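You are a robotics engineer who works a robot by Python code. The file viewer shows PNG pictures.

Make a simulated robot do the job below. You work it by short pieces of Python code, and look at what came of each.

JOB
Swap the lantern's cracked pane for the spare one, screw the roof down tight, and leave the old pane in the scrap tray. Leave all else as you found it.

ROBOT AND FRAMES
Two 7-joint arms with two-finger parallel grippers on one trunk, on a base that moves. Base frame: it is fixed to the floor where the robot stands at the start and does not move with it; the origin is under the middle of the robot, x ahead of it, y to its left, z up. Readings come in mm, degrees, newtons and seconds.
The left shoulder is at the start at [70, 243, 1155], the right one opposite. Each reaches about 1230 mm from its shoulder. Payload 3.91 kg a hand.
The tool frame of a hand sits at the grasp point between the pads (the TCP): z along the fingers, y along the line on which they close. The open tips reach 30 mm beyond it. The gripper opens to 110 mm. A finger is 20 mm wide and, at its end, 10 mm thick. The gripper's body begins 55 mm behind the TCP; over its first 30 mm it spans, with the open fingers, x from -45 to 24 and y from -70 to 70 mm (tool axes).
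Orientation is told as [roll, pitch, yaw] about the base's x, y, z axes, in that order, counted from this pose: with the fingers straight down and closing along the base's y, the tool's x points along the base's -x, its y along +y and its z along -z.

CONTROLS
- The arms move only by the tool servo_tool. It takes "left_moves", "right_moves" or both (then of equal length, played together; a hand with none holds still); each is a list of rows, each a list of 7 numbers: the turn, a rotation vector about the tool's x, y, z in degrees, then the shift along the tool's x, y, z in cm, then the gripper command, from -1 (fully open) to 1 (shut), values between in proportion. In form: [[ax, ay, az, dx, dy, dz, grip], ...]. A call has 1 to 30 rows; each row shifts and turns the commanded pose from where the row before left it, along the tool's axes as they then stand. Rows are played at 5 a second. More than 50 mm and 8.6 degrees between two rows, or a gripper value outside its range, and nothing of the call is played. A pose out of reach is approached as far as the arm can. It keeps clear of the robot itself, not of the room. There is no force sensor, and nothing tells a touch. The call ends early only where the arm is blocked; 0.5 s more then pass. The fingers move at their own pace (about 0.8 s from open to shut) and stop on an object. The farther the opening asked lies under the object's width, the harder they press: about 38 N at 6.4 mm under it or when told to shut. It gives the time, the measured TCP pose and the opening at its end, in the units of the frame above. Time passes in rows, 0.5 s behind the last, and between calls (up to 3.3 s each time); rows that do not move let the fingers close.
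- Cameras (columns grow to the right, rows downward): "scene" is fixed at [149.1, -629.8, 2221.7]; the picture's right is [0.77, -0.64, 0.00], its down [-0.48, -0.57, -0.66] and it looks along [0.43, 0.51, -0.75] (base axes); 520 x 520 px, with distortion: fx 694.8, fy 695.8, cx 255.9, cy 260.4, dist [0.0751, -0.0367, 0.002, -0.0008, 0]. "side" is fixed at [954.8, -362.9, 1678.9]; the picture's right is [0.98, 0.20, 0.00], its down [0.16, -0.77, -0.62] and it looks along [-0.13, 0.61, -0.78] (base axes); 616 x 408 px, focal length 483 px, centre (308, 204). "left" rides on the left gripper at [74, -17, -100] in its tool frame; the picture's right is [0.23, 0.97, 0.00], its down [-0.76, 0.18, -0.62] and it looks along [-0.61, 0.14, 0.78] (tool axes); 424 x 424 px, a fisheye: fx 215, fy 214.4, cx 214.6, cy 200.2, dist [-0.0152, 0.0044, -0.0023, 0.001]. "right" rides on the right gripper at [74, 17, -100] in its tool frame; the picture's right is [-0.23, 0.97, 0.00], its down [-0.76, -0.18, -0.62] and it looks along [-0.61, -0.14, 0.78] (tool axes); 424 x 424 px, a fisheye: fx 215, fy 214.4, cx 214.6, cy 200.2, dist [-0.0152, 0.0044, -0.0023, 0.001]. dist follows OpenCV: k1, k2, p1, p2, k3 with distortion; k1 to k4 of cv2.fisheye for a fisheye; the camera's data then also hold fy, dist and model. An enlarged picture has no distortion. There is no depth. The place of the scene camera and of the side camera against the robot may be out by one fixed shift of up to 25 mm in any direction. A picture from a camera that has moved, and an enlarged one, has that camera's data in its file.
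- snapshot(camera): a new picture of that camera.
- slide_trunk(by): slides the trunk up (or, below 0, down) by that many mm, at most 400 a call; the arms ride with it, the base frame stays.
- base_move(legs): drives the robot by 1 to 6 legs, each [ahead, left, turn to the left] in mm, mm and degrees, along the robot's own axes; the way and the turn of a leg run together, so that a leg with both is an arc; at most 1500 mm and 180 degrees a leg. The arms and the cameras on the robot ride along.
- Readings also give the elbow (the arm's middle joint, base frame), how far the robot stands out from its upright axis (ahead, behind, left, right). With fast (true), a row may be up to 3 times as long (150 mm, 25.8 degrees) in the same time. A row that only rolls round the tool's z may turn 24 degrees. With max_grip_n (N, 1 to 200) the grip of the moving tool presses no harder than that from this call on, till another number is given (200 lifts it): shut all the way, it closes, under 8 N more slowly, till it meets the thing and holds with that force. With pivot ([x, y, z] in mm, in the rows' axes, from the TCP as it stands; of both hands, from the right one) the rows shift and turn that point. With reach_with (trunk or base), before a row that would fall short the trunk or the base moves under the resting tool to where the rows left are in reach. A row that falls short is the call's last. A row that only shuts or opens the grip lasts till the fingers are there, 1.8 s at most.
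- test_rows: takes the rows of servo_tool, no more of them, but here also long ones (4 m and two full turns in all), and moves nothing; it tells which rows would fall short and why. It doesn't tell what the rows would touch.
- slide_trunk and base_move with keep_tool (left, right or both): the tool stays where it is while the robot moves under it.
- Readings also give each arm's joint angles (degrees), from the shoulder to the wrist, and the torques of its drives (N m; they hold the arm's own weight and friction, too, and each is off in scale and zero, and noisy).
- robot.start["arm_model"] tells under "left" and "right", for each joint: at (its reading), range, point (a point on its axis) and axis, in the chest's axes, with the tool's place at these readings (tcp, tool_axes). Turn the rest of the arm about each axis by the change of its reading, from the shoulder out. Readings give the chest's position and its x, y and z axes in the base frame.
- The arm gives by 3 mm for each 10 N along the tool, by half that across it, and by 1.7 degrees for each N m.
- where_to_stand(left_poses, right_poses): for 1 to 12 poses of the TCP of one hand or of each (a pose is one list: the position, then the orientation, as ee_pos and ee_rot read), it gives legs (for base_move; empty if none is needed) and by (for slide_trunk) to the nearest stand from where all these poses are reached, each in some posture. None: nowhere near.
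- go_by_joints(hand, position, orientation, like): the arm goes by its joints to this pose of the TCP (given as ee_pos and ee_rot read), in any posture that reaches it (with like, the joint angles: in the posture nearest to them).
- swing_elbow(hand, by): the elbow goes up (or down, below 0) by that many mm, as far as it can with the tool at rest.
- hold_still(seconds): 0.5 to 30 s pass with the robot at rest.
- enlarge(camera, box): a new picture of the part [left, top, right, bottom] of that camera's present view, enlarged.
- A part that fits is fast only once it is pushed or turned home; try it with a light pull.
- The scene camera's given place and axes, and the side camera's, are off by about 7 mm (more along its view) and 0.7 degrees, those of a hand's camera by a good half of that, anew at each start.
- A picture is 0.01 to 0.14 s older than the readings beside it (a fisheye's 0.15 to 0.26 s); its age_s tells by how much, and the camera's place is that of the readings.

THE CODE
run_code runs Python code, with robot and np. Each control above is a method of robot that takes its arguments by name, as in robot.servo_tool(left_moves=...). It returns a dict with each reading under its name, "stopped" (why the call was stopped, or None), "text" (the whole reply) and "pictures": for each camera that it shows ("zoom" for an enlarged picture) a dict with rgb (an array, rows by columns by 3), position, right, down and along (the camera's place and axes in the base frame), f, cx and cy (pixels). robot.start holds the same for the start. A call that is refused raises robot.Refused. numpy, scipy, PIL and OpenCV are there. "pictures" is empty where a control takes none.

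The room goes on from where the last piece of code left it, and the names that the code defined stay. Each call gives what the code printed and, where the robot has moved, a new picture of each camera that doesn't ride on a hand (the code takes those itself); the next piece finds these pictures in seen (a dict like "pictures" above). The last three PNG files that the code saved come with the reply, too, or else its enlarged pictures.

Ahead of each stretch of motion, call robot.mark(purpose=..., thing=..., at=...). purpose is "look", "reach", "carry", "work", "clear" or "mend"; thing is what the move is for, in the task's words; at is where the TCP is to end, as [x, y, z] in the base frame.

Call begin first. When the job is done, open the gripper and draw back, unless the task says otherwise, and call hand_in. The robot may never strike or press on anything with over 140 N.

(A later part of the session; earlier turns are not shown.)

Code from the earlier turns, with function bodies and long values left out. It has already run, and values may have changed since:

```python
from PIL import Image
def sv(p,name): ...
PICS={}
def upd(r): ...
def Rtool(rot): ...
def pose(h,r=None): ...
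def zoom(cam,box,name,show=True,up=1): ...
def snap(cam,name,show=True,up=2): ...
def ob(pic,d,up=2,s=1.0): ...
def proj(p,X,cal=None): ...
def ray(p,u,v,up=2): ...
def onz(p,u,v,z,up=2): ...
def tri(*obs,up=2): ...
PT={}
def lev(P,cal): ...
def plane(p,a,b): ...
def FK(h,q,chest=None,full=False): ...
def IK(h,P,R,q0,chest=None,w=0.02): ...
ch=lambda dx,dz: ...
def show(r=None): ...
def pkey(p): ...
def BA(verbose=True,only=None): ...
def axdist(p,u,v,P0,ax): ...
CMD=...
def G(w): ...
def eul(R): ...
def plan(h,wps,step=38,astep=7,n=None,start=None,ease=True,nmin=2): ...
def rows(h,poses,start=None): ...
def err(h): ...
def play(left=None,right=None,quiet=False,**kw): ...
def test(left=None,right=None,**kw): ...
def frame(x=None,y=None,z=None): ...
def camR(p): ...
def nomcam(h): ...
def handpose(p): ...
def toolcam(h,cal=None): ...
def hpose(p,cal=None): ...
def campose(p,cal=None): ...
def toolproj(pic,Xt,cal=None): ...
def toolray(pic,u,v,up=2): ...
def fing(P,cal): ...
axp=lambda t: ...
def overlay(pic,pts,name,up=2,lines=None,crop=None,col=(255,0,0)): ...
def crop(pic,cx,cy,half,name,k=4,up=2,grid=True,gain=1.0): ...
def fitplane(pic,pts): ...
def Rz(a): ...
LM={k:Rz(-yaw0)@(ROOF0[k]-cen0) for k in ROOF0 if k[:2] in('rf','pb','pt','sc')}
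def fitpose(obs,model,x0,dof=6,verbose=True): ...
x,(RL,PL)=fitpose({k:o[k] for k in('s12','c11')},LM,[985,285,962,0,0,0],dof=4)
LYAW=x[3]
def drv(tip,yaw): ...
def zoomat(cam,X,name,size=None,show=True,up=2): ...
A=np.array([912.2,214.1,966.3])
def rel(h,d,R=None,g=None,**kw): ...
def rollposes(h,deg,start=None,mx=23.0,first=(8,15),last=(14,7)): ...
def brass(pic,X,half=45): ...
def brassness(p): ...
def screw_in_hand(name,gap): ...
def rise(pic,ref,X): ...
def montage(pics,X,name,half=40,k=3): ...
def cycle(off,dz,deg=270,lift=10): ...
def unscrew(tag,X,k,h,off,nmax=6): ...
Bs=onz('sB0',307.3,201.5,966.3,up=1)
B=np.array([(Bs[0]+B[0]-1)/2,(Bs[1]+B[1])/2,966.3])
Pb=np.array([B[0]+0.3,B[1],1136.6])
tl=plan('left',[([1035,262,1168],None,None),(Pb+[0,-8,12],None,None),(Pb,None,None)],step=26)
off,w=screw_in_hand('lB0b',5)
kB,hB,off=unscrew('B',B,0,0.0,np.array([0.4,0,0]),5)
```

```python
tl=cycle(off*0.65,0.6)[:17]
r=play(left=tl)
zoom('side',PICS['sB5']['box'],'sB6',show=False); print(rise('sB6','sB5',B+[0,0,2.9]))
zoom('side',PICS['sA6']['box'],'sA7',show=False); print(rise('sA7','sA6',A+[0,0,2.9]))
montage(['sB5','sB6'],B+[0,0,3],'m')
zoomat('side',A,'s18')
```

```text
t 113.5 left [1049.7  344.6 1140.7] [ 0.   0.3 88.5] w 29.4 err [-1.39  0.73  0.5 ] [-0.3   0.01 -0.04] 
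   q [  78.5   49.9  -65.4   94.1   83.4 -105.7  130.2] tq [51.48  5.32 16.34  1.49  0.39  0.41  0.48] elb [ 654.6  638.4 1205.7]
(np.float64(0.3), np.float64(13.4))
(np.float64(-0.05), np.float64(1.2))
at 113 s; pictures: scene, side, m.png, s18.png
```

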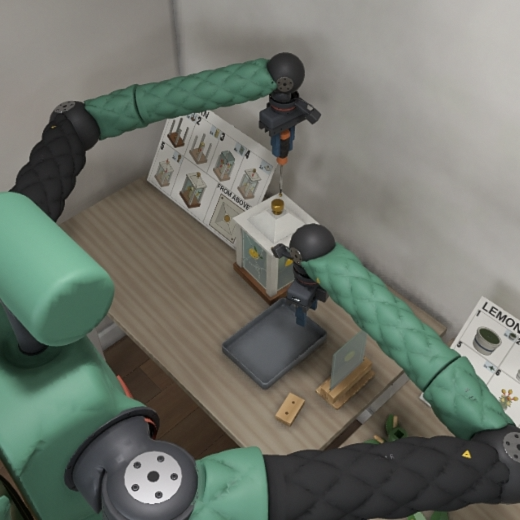

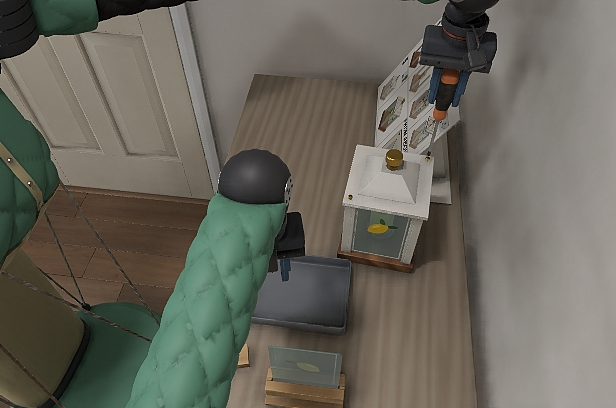

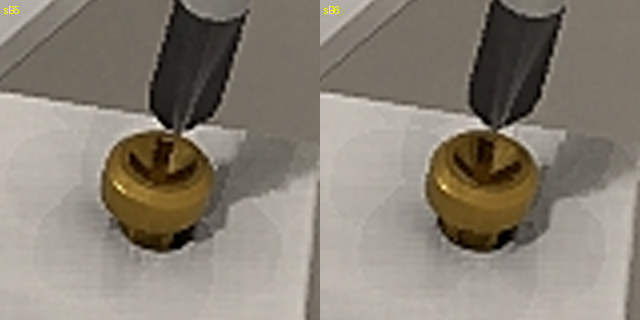

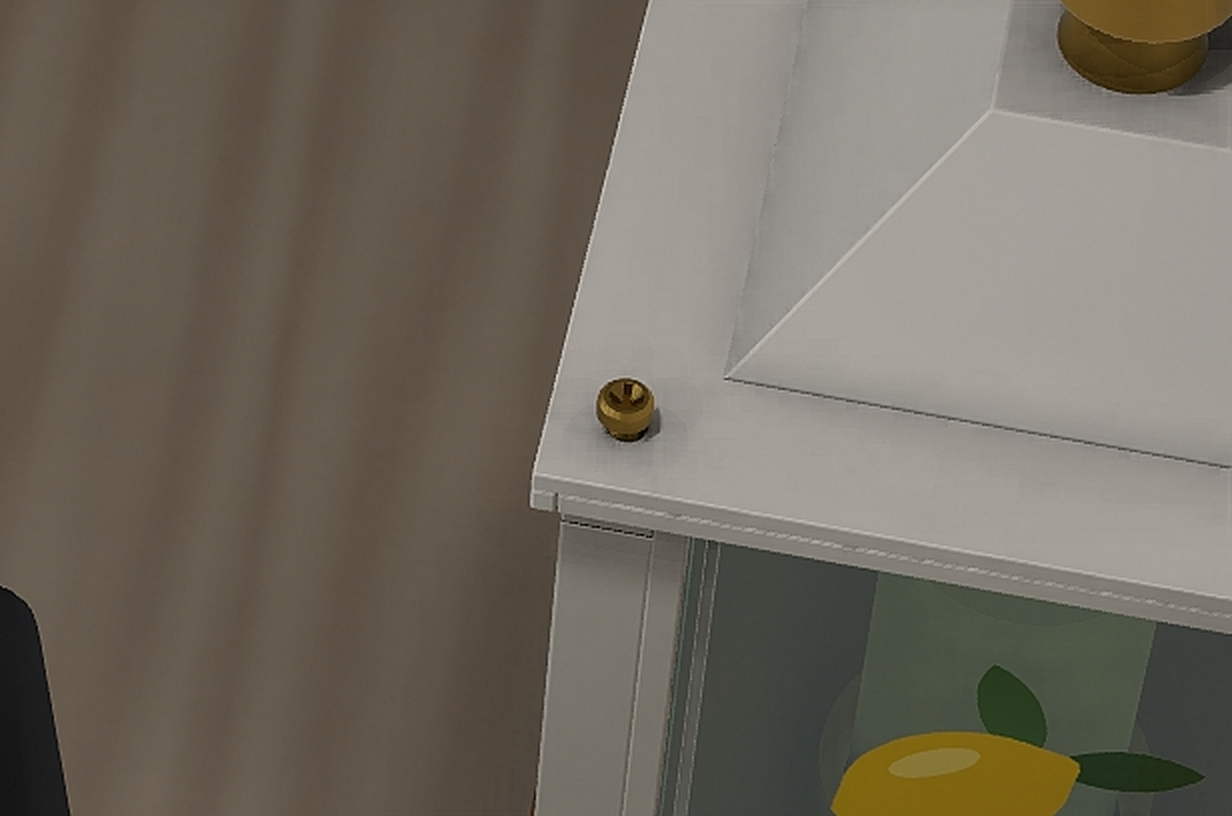

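```python
Pwait=np.array([930,545,1215.])
LB_CMD=[CMD['left'][0].copy(),CMD['left'][1].copy()]
tl=plan('left',[(CMD['left'][0]+[-6,10,35],None,None),(Pwait,None,None)],step=32)
Rs=Rtool([0,0,-90+LYAW])
Pa=np.array([A[0],A[1],994.3])
tr=plan('right',[(Pa+[-14,-35,40],Rs,G(24)),(Pa+[0,0,12],None,None)],step=30,n=len(tl)+1)
test(left=tl,right=tr)
robot.mark(purpose='reach',thing='near roof screw',at=Pa.tolist())
r=play(left=tl,right=tr+[tr[-1]])
RBOX=[180,125,250,195]
zoom('right',RBOX,'r18',up=2); zoomat('side',A,'s19'); zoomat('scene',A,'c13')
```

```text
12 every row is in reach
t 116.7 left [ 928.1  546.1 1213.4] [ 0.5  0.3 88.7] w 29.4 err [-1.9  1.1 -1.6] [-0.29  0.51  0.16] 
   q [  86.9   71.9  -69.8  101.8   92.5 -107.1  118.7] tq [37.47  1.19 16.64 -0.75  0.39  0.43  0.46] elb [ 485.2  746.7 1266.2]
t 116.7 right [ 912.9  213.7 1008.4] [ -0.1  -0.3 -91.4] w 23.7 err [ 0.7 -0.4  2.1] [-0.3   0.11  0.06] 
   q [ 80.4   8.4 -85.3  93.6 -99.7  93.8  -4. ] tq [46.17 -2.78 22.89  2.02 -0.18 -0.31  0.19] elb [ 820.8 -282.3 1177.8]
at 117 s; pictures: scene, side, r18.png, s19.png, c13.png
```

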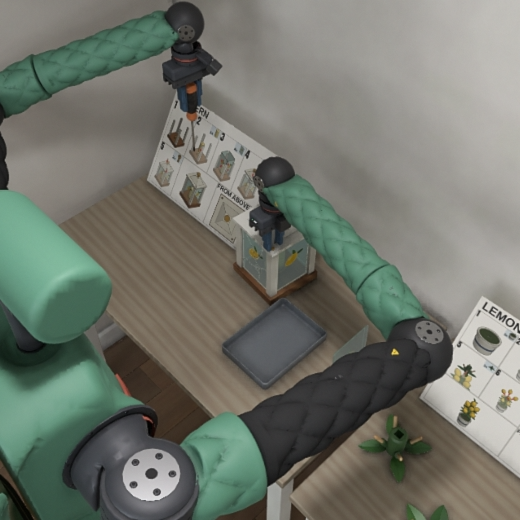

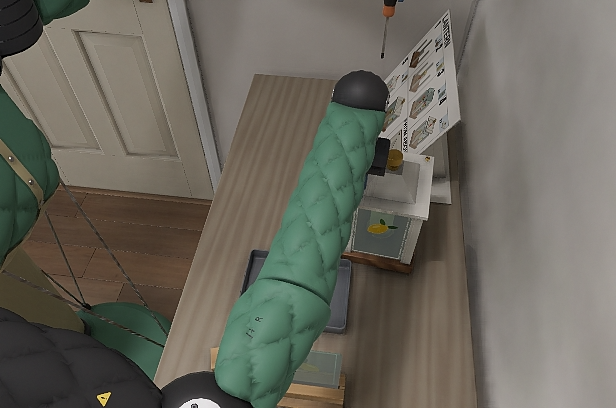

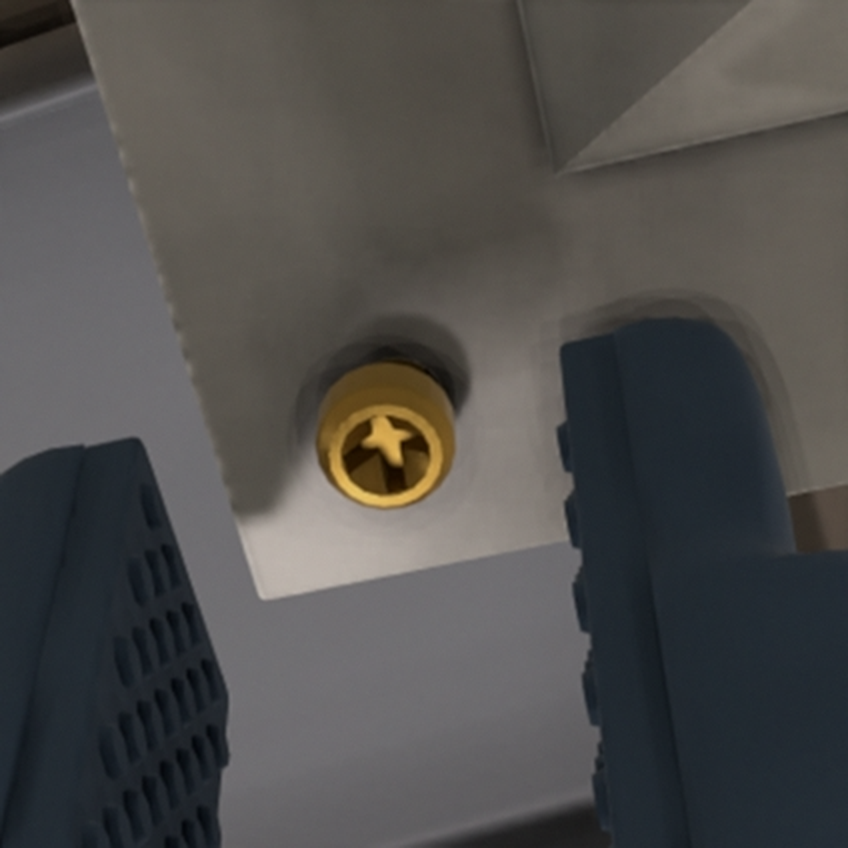

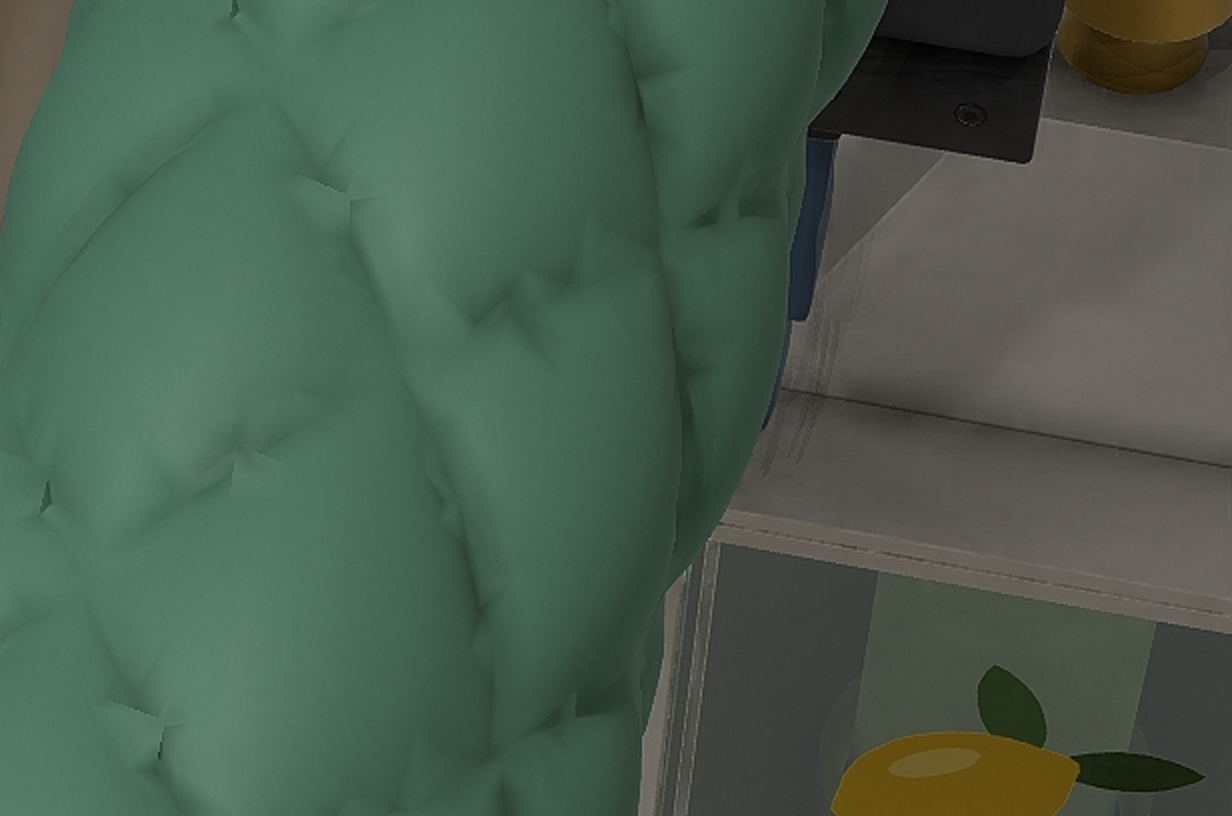

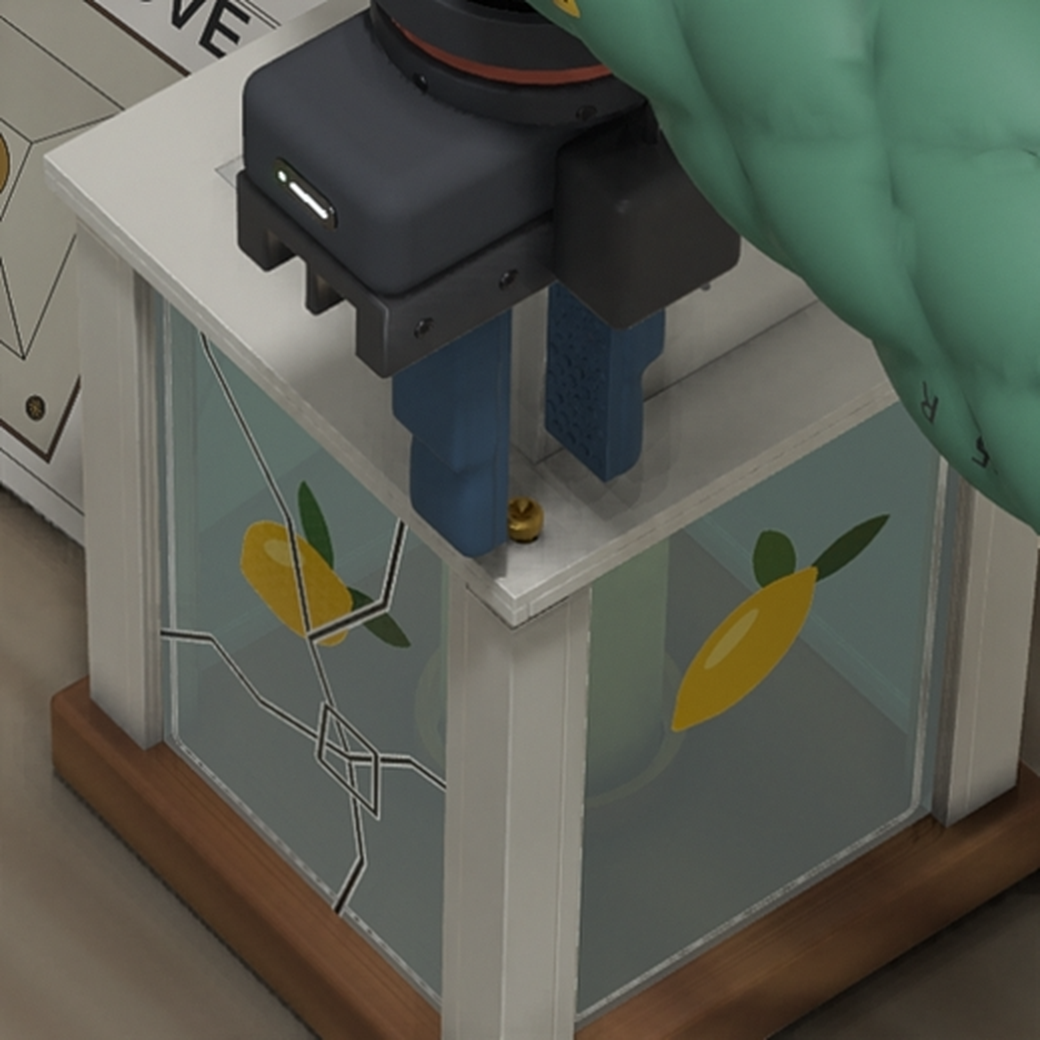

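```python
Pr,Rr=hpose('r18'); print(Pr,eul(Rr),CMD['right'][0])
X,e=tri(('r18',386,456),('c13',526,511)); print(X,e,Rr.T@(X-Pr))
X=onz('r18',386,456,969.2); print(X,Rr.T@(X-Pr))
X,e=tri(('r18',261,601),('c13',514,602)); print(X,e,Rr.T@(X-Pr), PL+RL@LM['rf00'])
for uv in((561,346),(138,437),(229,703)):
    C,d=toolray('r18',*uv); print(C+d*(30-C[2])/d[2])
w=23.7
fp=[Pr+Rr@np.array([sx*9.6,sy*(w/2+0.8),30]) for sx in(1,-1) for sy in(1,-1)]
overlay('c13',fp,'a',crop=(380,380,700,640))
Image.open('a.png').resize((960,780),Image.LANCZOS).save('a.png')
```

```text
[ 913.55  212.77 1007.69] [ -0.09  -0.35 -91.41] [ 912.2  214.1 1006.3]
[913.24 213.3  968.82] [0.36 0.36] [ 0.75 -0.27 38.86]
[913.58 213.28 969.2 ] [ 0.74  0.08 38.49]
[900.25 200.81 961.25] [0.84 0.84] [-12.   -12.93  46.53] [900.26 201.35 961.79]
[ 9.76 12.82 30.  ]
[  9.75 -12.94  30.  ]
[ -9.86 -12.86  30.  ]
at 117 s; pictures: a.png
```

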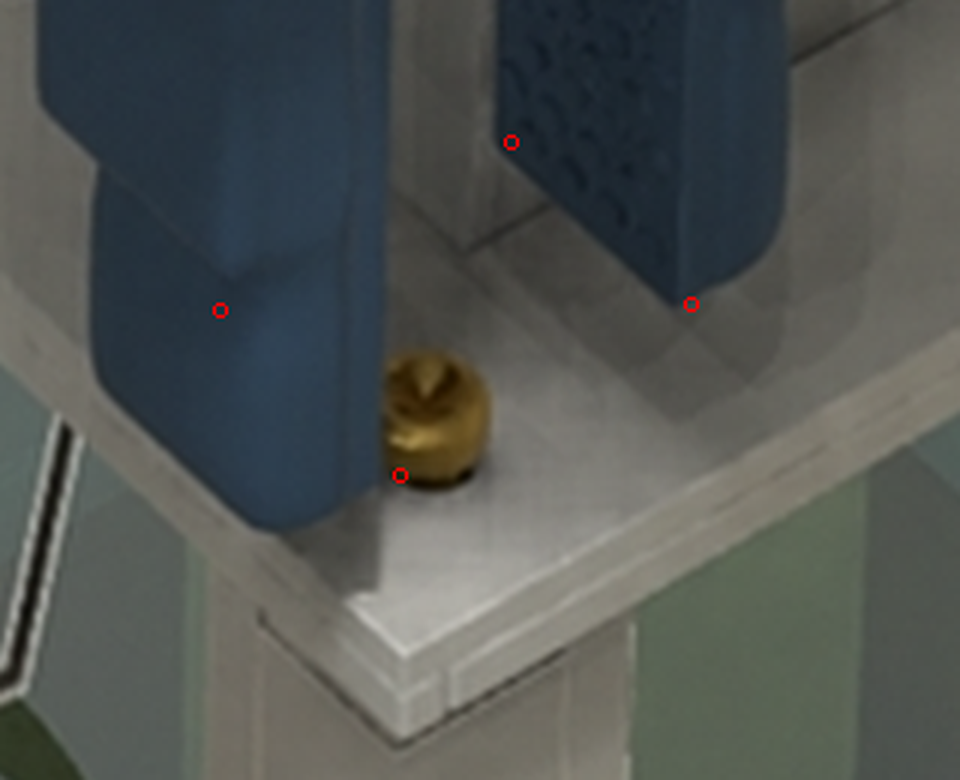

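```python
def trel(h,d,g=None,R=None,**kw): return plan(h,[(CMD[h][0]+CMD[h][1]@np.array(d,float),R,g)],**kw)
tr=trel('right',[0.5,-0.1,14.2],g=G(20),n=3); tr+=[(tr[-1][0],tr[-1][1],1.0)]
r=play(right=tr,max_grip_n=20)
PA_CMD=CMD['right'][0].copy()
zoom('right',RBOX,'r19',up=2)
robot.mark(purpose='carry',thing='near roof screw',at=[750.7,-56,807])
r=play(right=trel('right',[0,0,-4],n=2))
zoom('right',RBOX,'r20',up=2); zoomat('scene',A,'c14')
```

```text
t 118.9 right [911.9 213.9 993.3] [ -0.2  -0.3 -91.4] w 8.3 err [-0.21 -0.7   1.2 ] [-0.29  0.21  0.06] 
   q [  79.7    8.3  -85.9   93.3 -100.4   93.1   -4.2] tq [46.08 -2.56 20.98  0.35 -0.46 -0.45 -0.14] elb [ 818.2 -282.8 1169.8]
t 119.8 right [911.7 213.4 996.7] [ -0.2  -0.2 -91.4] w 8.2 err [-0.41 -1.2   0.6 ] [-0.19  0.2   0.06] 
   q [  79.9    8.3  -85.8   93.4 -100.2   93.2   -4.1] tq [45.73 -2.79 22.08  1.35 -0.39 -0.44 -0.09] elb [ 815.8 -283.9 1172. ]
at 120 s; pictures: scene, side, r19.png, r20.png, c14.png
```

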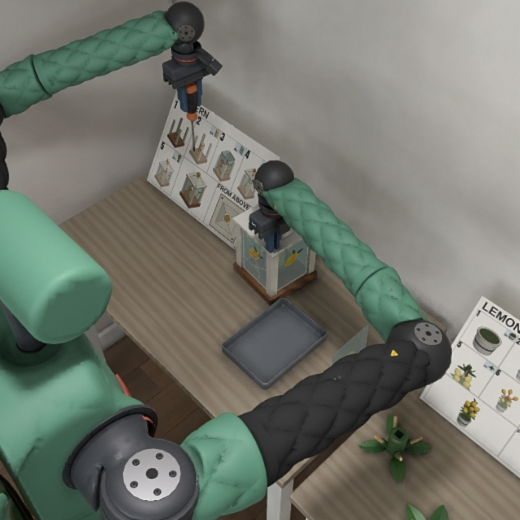

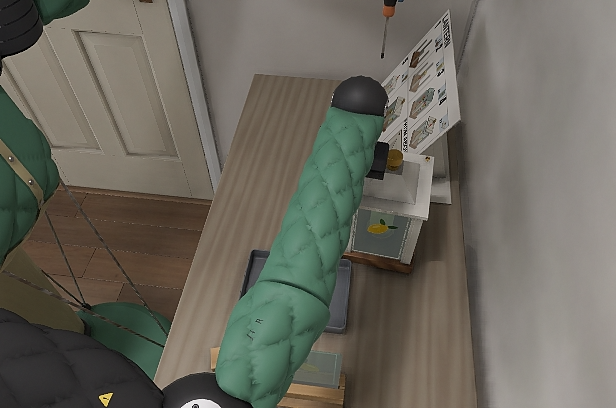

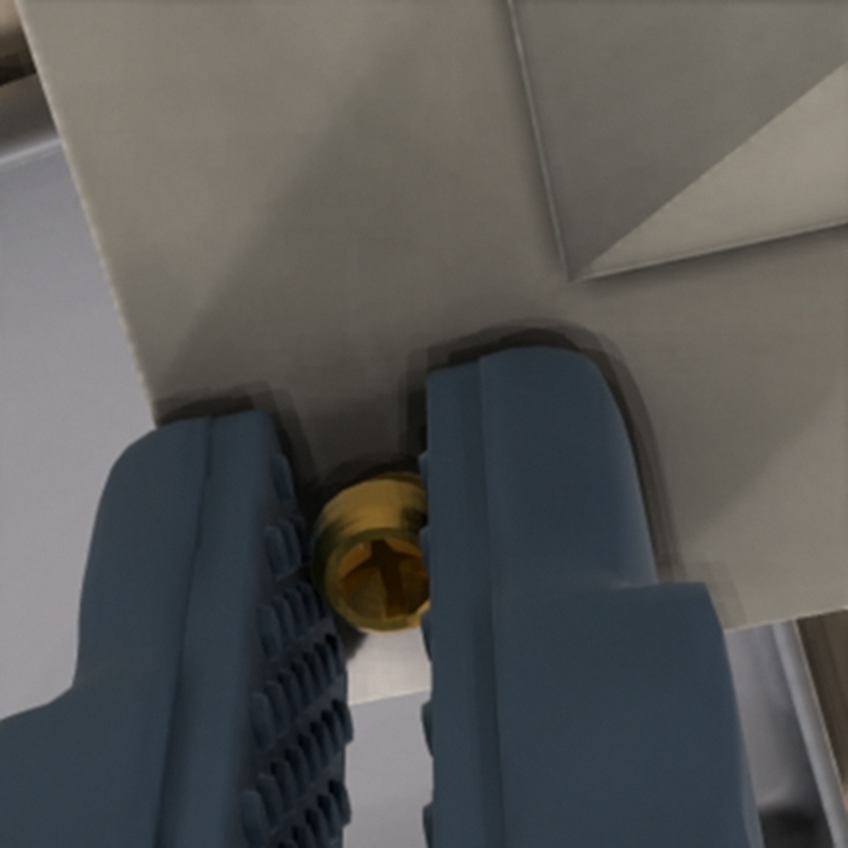

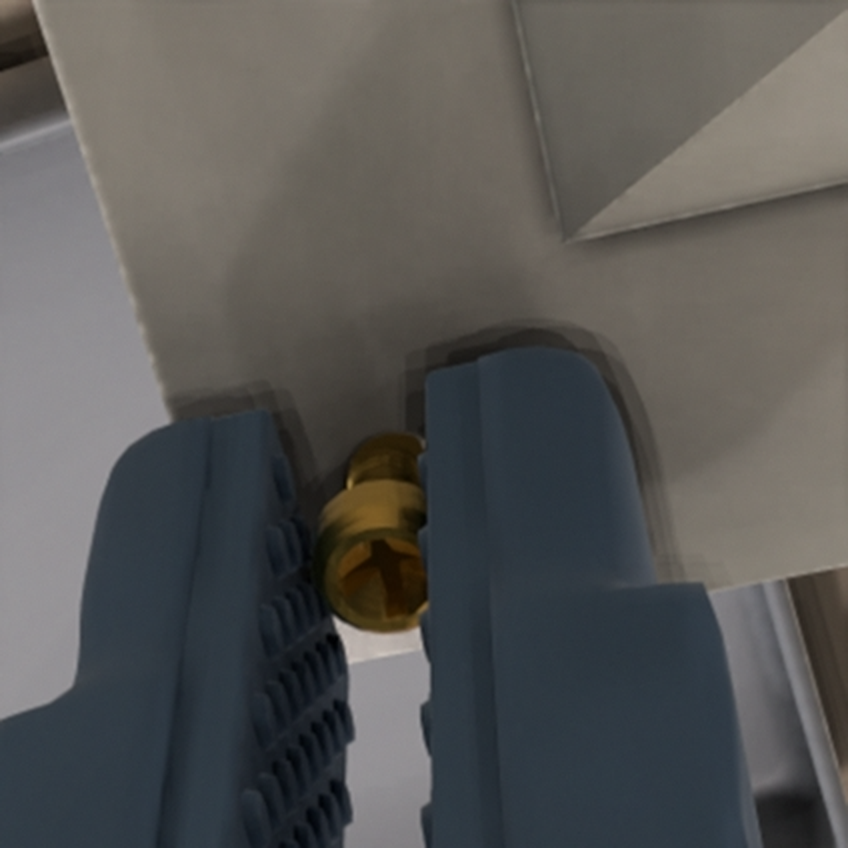

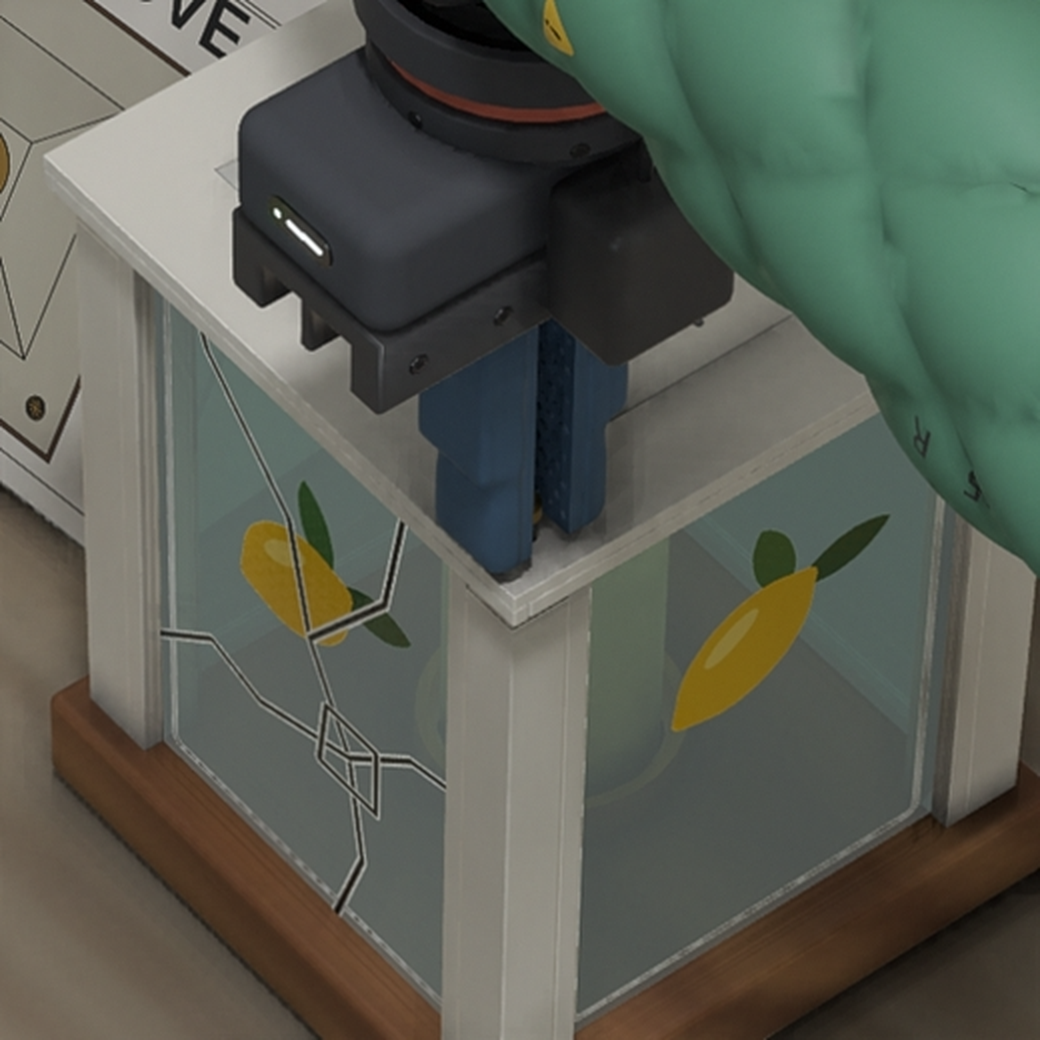

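```python
H1=PT['h1'].copy(); H2=PT['h2'].copy()
P0=CMD['right'][0].copy()
tr=trel('right',[0,0,-22],n=3)
tr+=plan('right',[([875,160,1015],None,None),([765,-25,880],None,None),([H2[0]-0.8,H2[1]+0.6,831],None,None)],start=tr[-1],step=34)
tr+=[tr[-1]]
r=play(right=tr)
zoom('right',RBOX,'r21',up=2); zoomat('scene',H2,'c15'); zoomat('side',H2,'s20')
```

```text
t 123.5 right [748.9 -56.6 831.6] [  0.   -0.2 -91.4] w 8.2 err [-0.98 -1.25  0.6 ] [-0.2   0.    0.06] 
   q [  67.    38.8  -95.   125.1 -116.4   84.8   -0.2] tq [35.48  3.62 19.26  5.26 -0.52 -0.21  0.19] elb [ 693.2 -551.2 1085.9]
at 124 s; pictures: scene, side, r21.png, c15.png, s20.png
```

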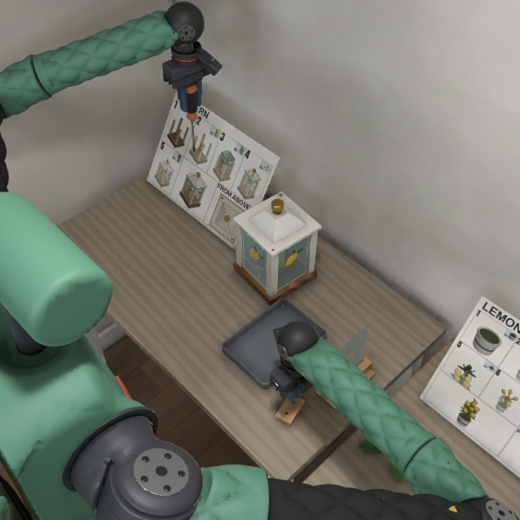

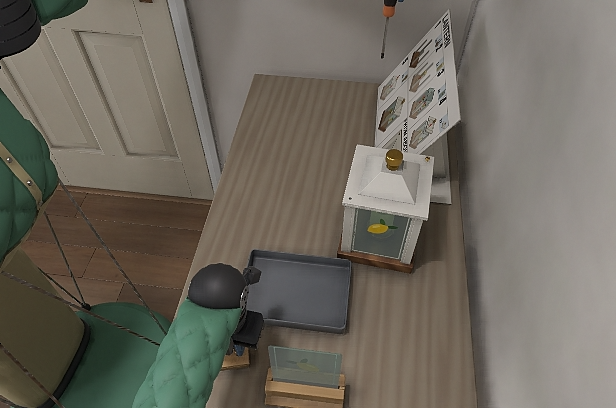

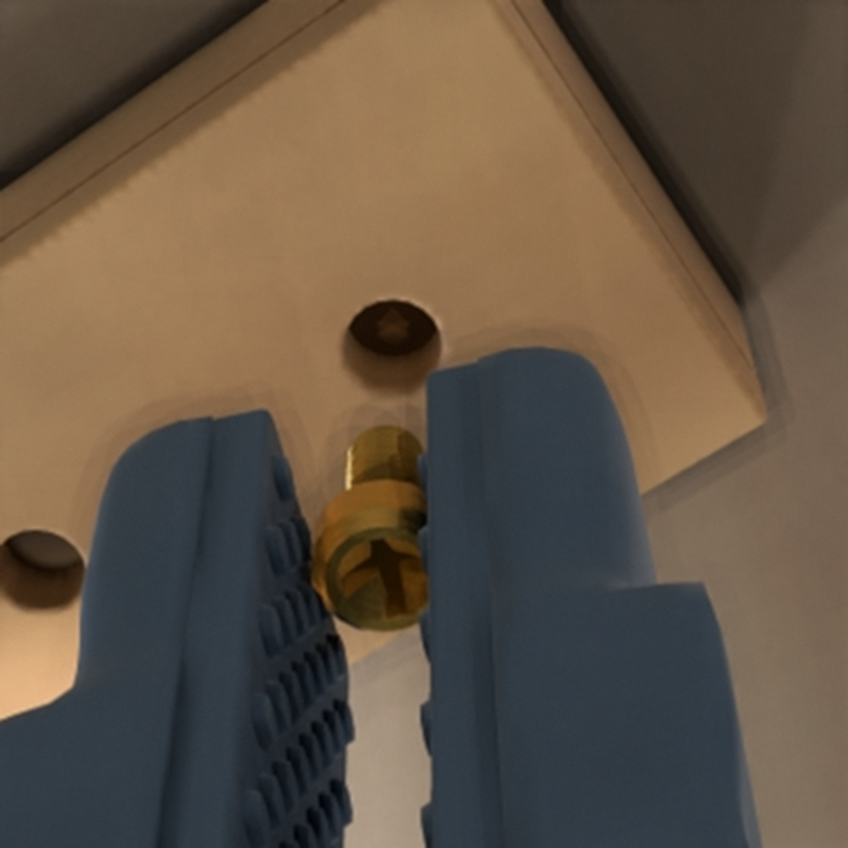

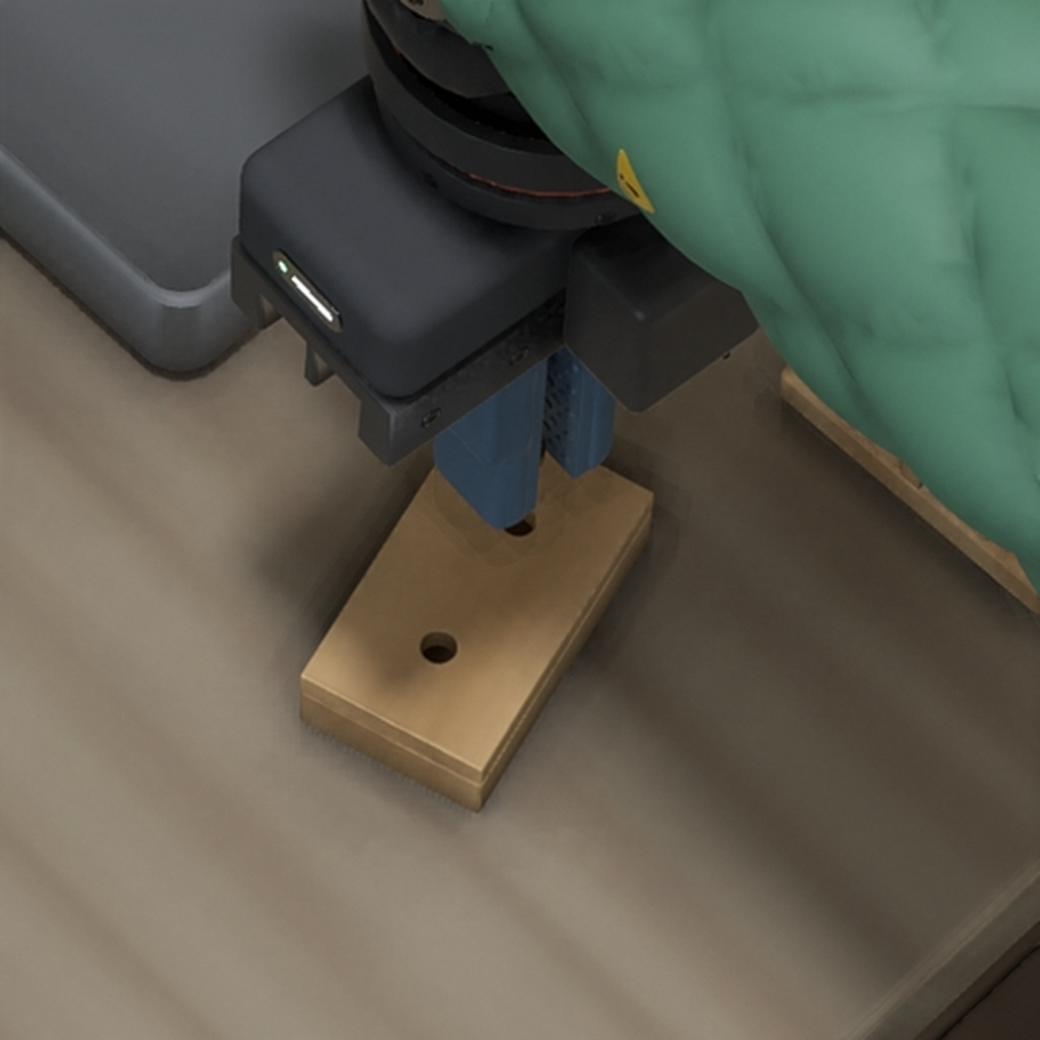

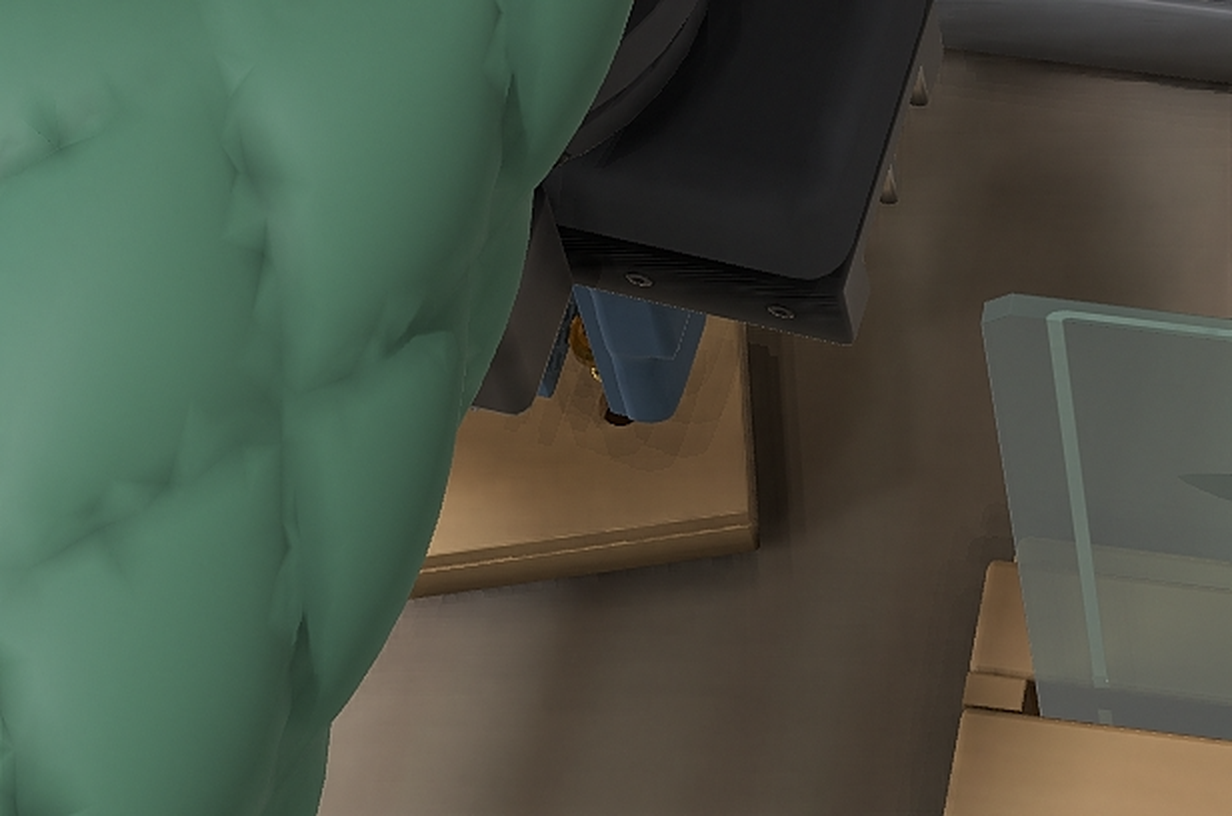

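```python
def tz(pic,u,v,z):
    C,d=toolray(pic,u,v); return C+d*(z-C[2])/d[2]
Pr,Rr=hpose('r21'); print(Pr,eul(Rr),CMD['right'][0])
print('head',tz('r21',382,578,24.5),tz('r21',382,578,25.5))
for z in(36,38,40,42,44): print(z,'shank edge',tz('r21',386,425,z),tz('r21',347,462,z))
for z in(53,54,55,56):
    a,b_,c=tz('r21',392,345,z),tz('r21',41,569,z),tz('r21',766,417,z)
    print(z,a,np.linalg.norm(a-b_),np.linalg.norm(H1-H2),np.linalg.norm(c-b_),np.linalg.norm(PT['bk10']-H1),'dia',np.linalg.norm(tz('r21',343,349,z)-tz('r21',442,341,z)))
X,e=tri(('r21',41,569),('c15',438,647)); print(X,e,Rr.T@(X-Pr))
X,e=tri(('r21',766,417),('c15',654,493),('s20',748,511)); print(X,e,Rr.T@(X-Pr))
```

```text
[749.9  -56.24 831.52] [ -0.01  -0.18 -91.38] [749.88 -55.35 831.  ]
head [ 0.14 -0.21 24.5 ] [-0.44 -0.36 25.5 ]
36 shank edge [ 4.12  0.91 36.  ] [ 2.18 -2.08 36.  ]
38 shank edge [ 3.12  0.65 38.  ] [ 1.15 -2.38 38.  ]
40 shank edge [ 2.11  0.4  40.  ] [ 0.11 -2.68 40.  ]
42 shank edge [ 1.11  0.14 42.  ] [-0.92 -2.98 42.  ]
44 shank edge [ 0.1  -0.12 44.  ] [-1.96 -3.28 44.  ]
53 [ 1.37  0.55 53.  ] 31.16197146826445 31.97379582915958 53.20918588700338 54.64232592179074 dia 6.805888256824832
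54 [ 0.9   0.43 54.  ] 31.362763111796088 31.97379582915958 53.55203838900609 54.64232592179074 dia 6.849741884319875
55 [ 0.43  0.32 55.  ] 31.56355475532772 31.97379582915958 53.8948908910088 54.64232592179074 dia 6.893595511814921
56 [-0.03  0.2  56.  ] 31.764346398859363 31.97379582915958 54.23774339301152 54.64232592179074 dia 6.937449139309965
[720.62 -66.67 776.74] [0.03 0.03] [-10.96 -29.01  54.82]
[775.01 -68.16 776.51] [0.6  0.41 0.29] [-11.13  25.4   55.05]
at 124 s; pictures: none, as the robot has not moved
```

```python
tr=trel('right',[0.35,0.5,13.2],n=3); tr+=[tr[-1]]
r=play(right=tr)
zoom('right',RBOX,'r22',up=2)
```

```text
t 124.5 right [750.  -56.  818.3] [  0.   -0.2 -91.5] w 8.2 err [-0.39 -0.99  0.5 ] [-0.2   0.01 -0.04] 
   q [  66.2   38.5  -95.4  124.2 -117.4   84.2   -0.5] tq [34.92  4.35 18.53  5.48 -0.26 -0.25  0.12] elb [ 691.2 -552.  1082.3]
at 125 s; pictures: scene, side, r22.png
```

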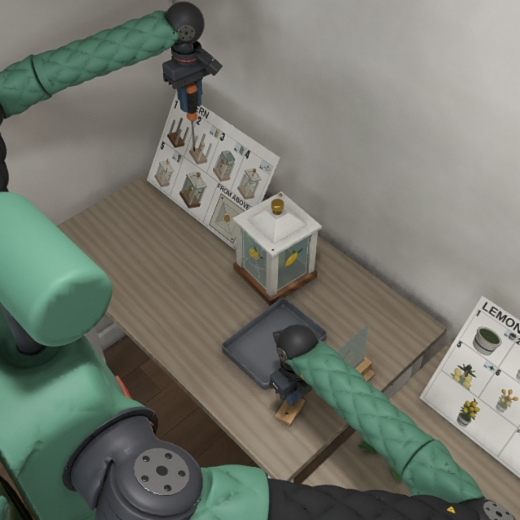

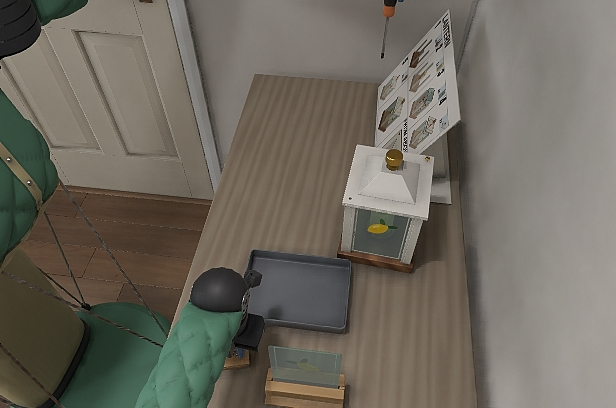

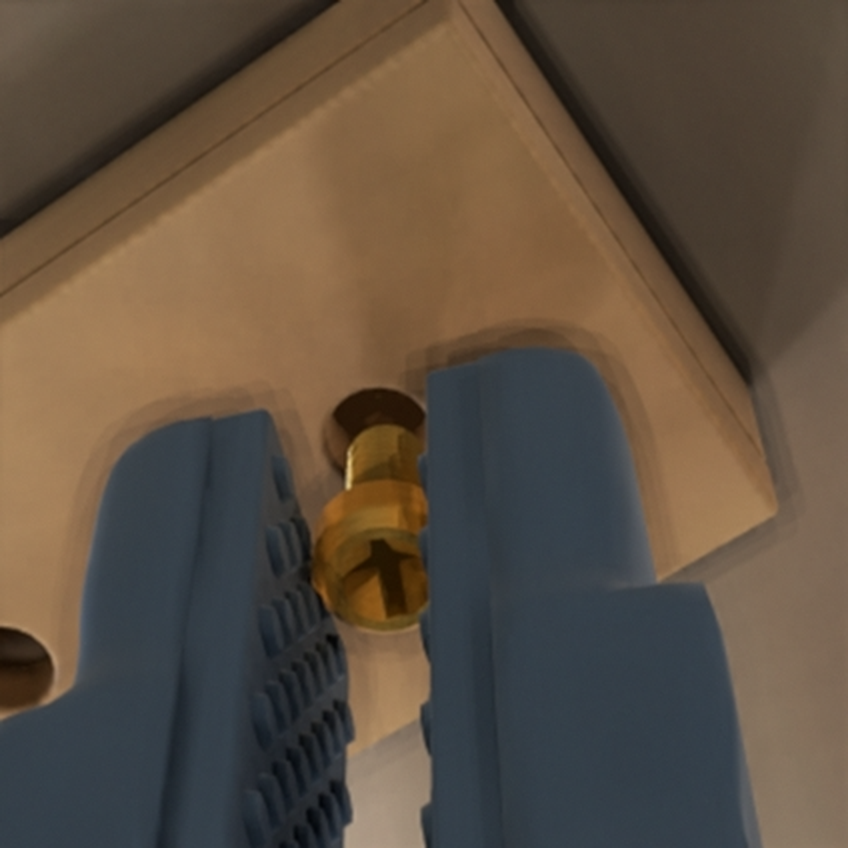

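```python
hc=tz('r22',378,437,41.8); print(hc, tz('r22',777,510,41.8)-tz('r21',766,417,55))
d=hc[:2]-np.array([0.1,-0.2]); print(d)
P0,R0,g0=CMD['right']
tr=plan('right',[(P0+R0@np.r_[d*0.8,1.5],None,None),(P0+R0@np.r_[d*0.8,10.0],None,None)],n=4)
r=play(right=tr)
zoom('right',RBOX,'r23',up=2)
```

```text
[ 0.49 -0.54 41.8 ] [  0.15  -0.76 -13.2 ]
[ 0.39 -0.34]
t 125.6 right [749.1 -54.9 812. ] [  0.1  -0.1 -91.4] w 8.2 err [-1.02 -0.21  4.2 ] [-0.1  -0.1   0.06] 
   q [  65.7   38.5  -95.7  123.8 -118.1   83.8   -0.7] tq [31.25  4.31 16.3   4.62 -0.47 -0.54  0.13] elb [ 689.1 -550.  1079.5]
at 126 s; pictures: scene, side, r23.png
```

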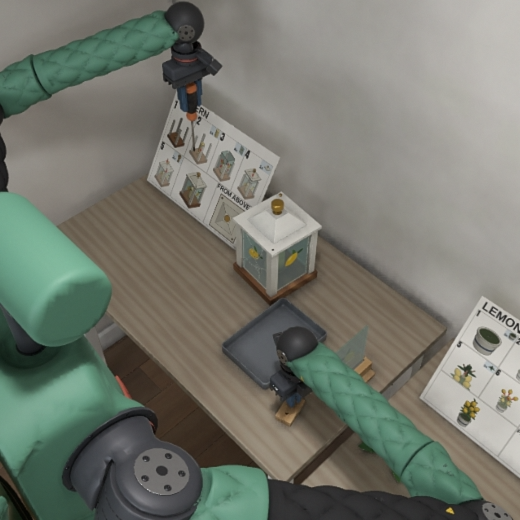

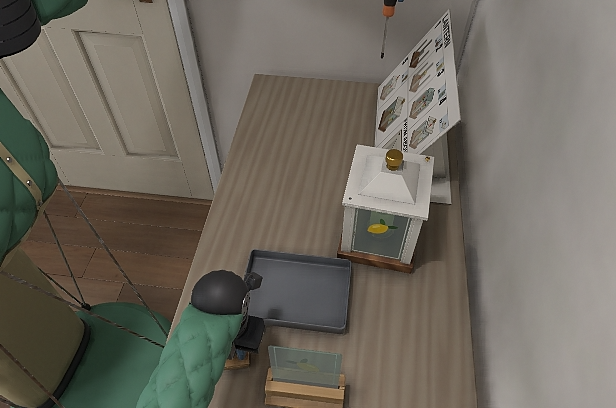

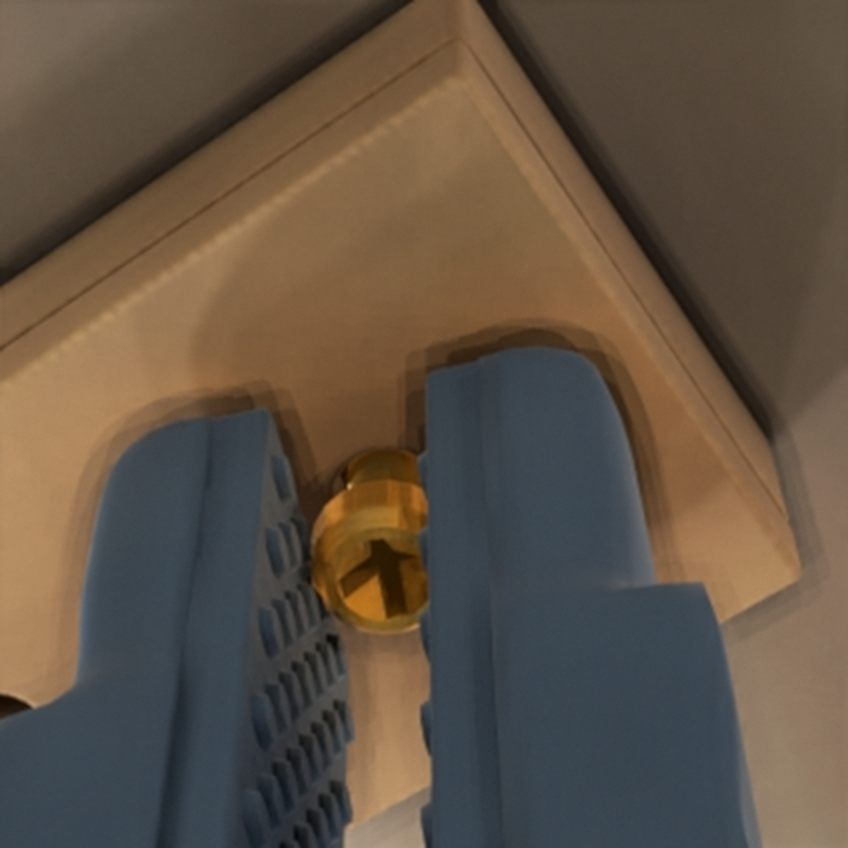

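```python
print([tz('r23',801,577,z) for z in(33,35)],tz('r22',777,510,41.8),[tz('r23',459,76,z) for z in(33,35)],tz('r22',455,22,41.8))
robot.mark(purpose='clear',thing='near roof screw',at=(CMD['right'][0]+[0,0,20]).tolist())
P0,R0,g0=CMD['right']
PH2_CMD=P0+[0,0,3]
tr=[(P0+[0,0,2.5],R0,1.0),(P0+[0,0,2.5],R0,G(22))]
tr+=plan('right',[(P0+[0,0,20],None,None)],start=tr[-1],n=3)
r=play(right=tr)
zoom('right',RBOX,'r24',up=2); zoomat('scene',H2,'c16')
```

```text
[array([-10.82,  24.54,  33.  ]), array([-12.07,  24.63,  35.  ])] [-10.82  24.05  41.8 ] [array([25.53, 10.27, 33.  ]), array([24.82, 10.15, 35.  ])] [25.55 10.18 41.8 ]
t 127.3 right [749.3 -55.4 828. ] [  0.   -0.1 -91.5] w 22.0 err [-0.82 -0.71  0.2 ] [-0.1   0.   -0.04] 
   q [  67.3   38.7  -95.5  124.9 -116.4   84.5   -0.1] tq [34.05  4.61 18.3   4.47 -0.38 -0.44  0.04] elb [ 694.2 -553.3 1090.7]
at 127 s; pictures: scene, side, r24.png, c16.png
```

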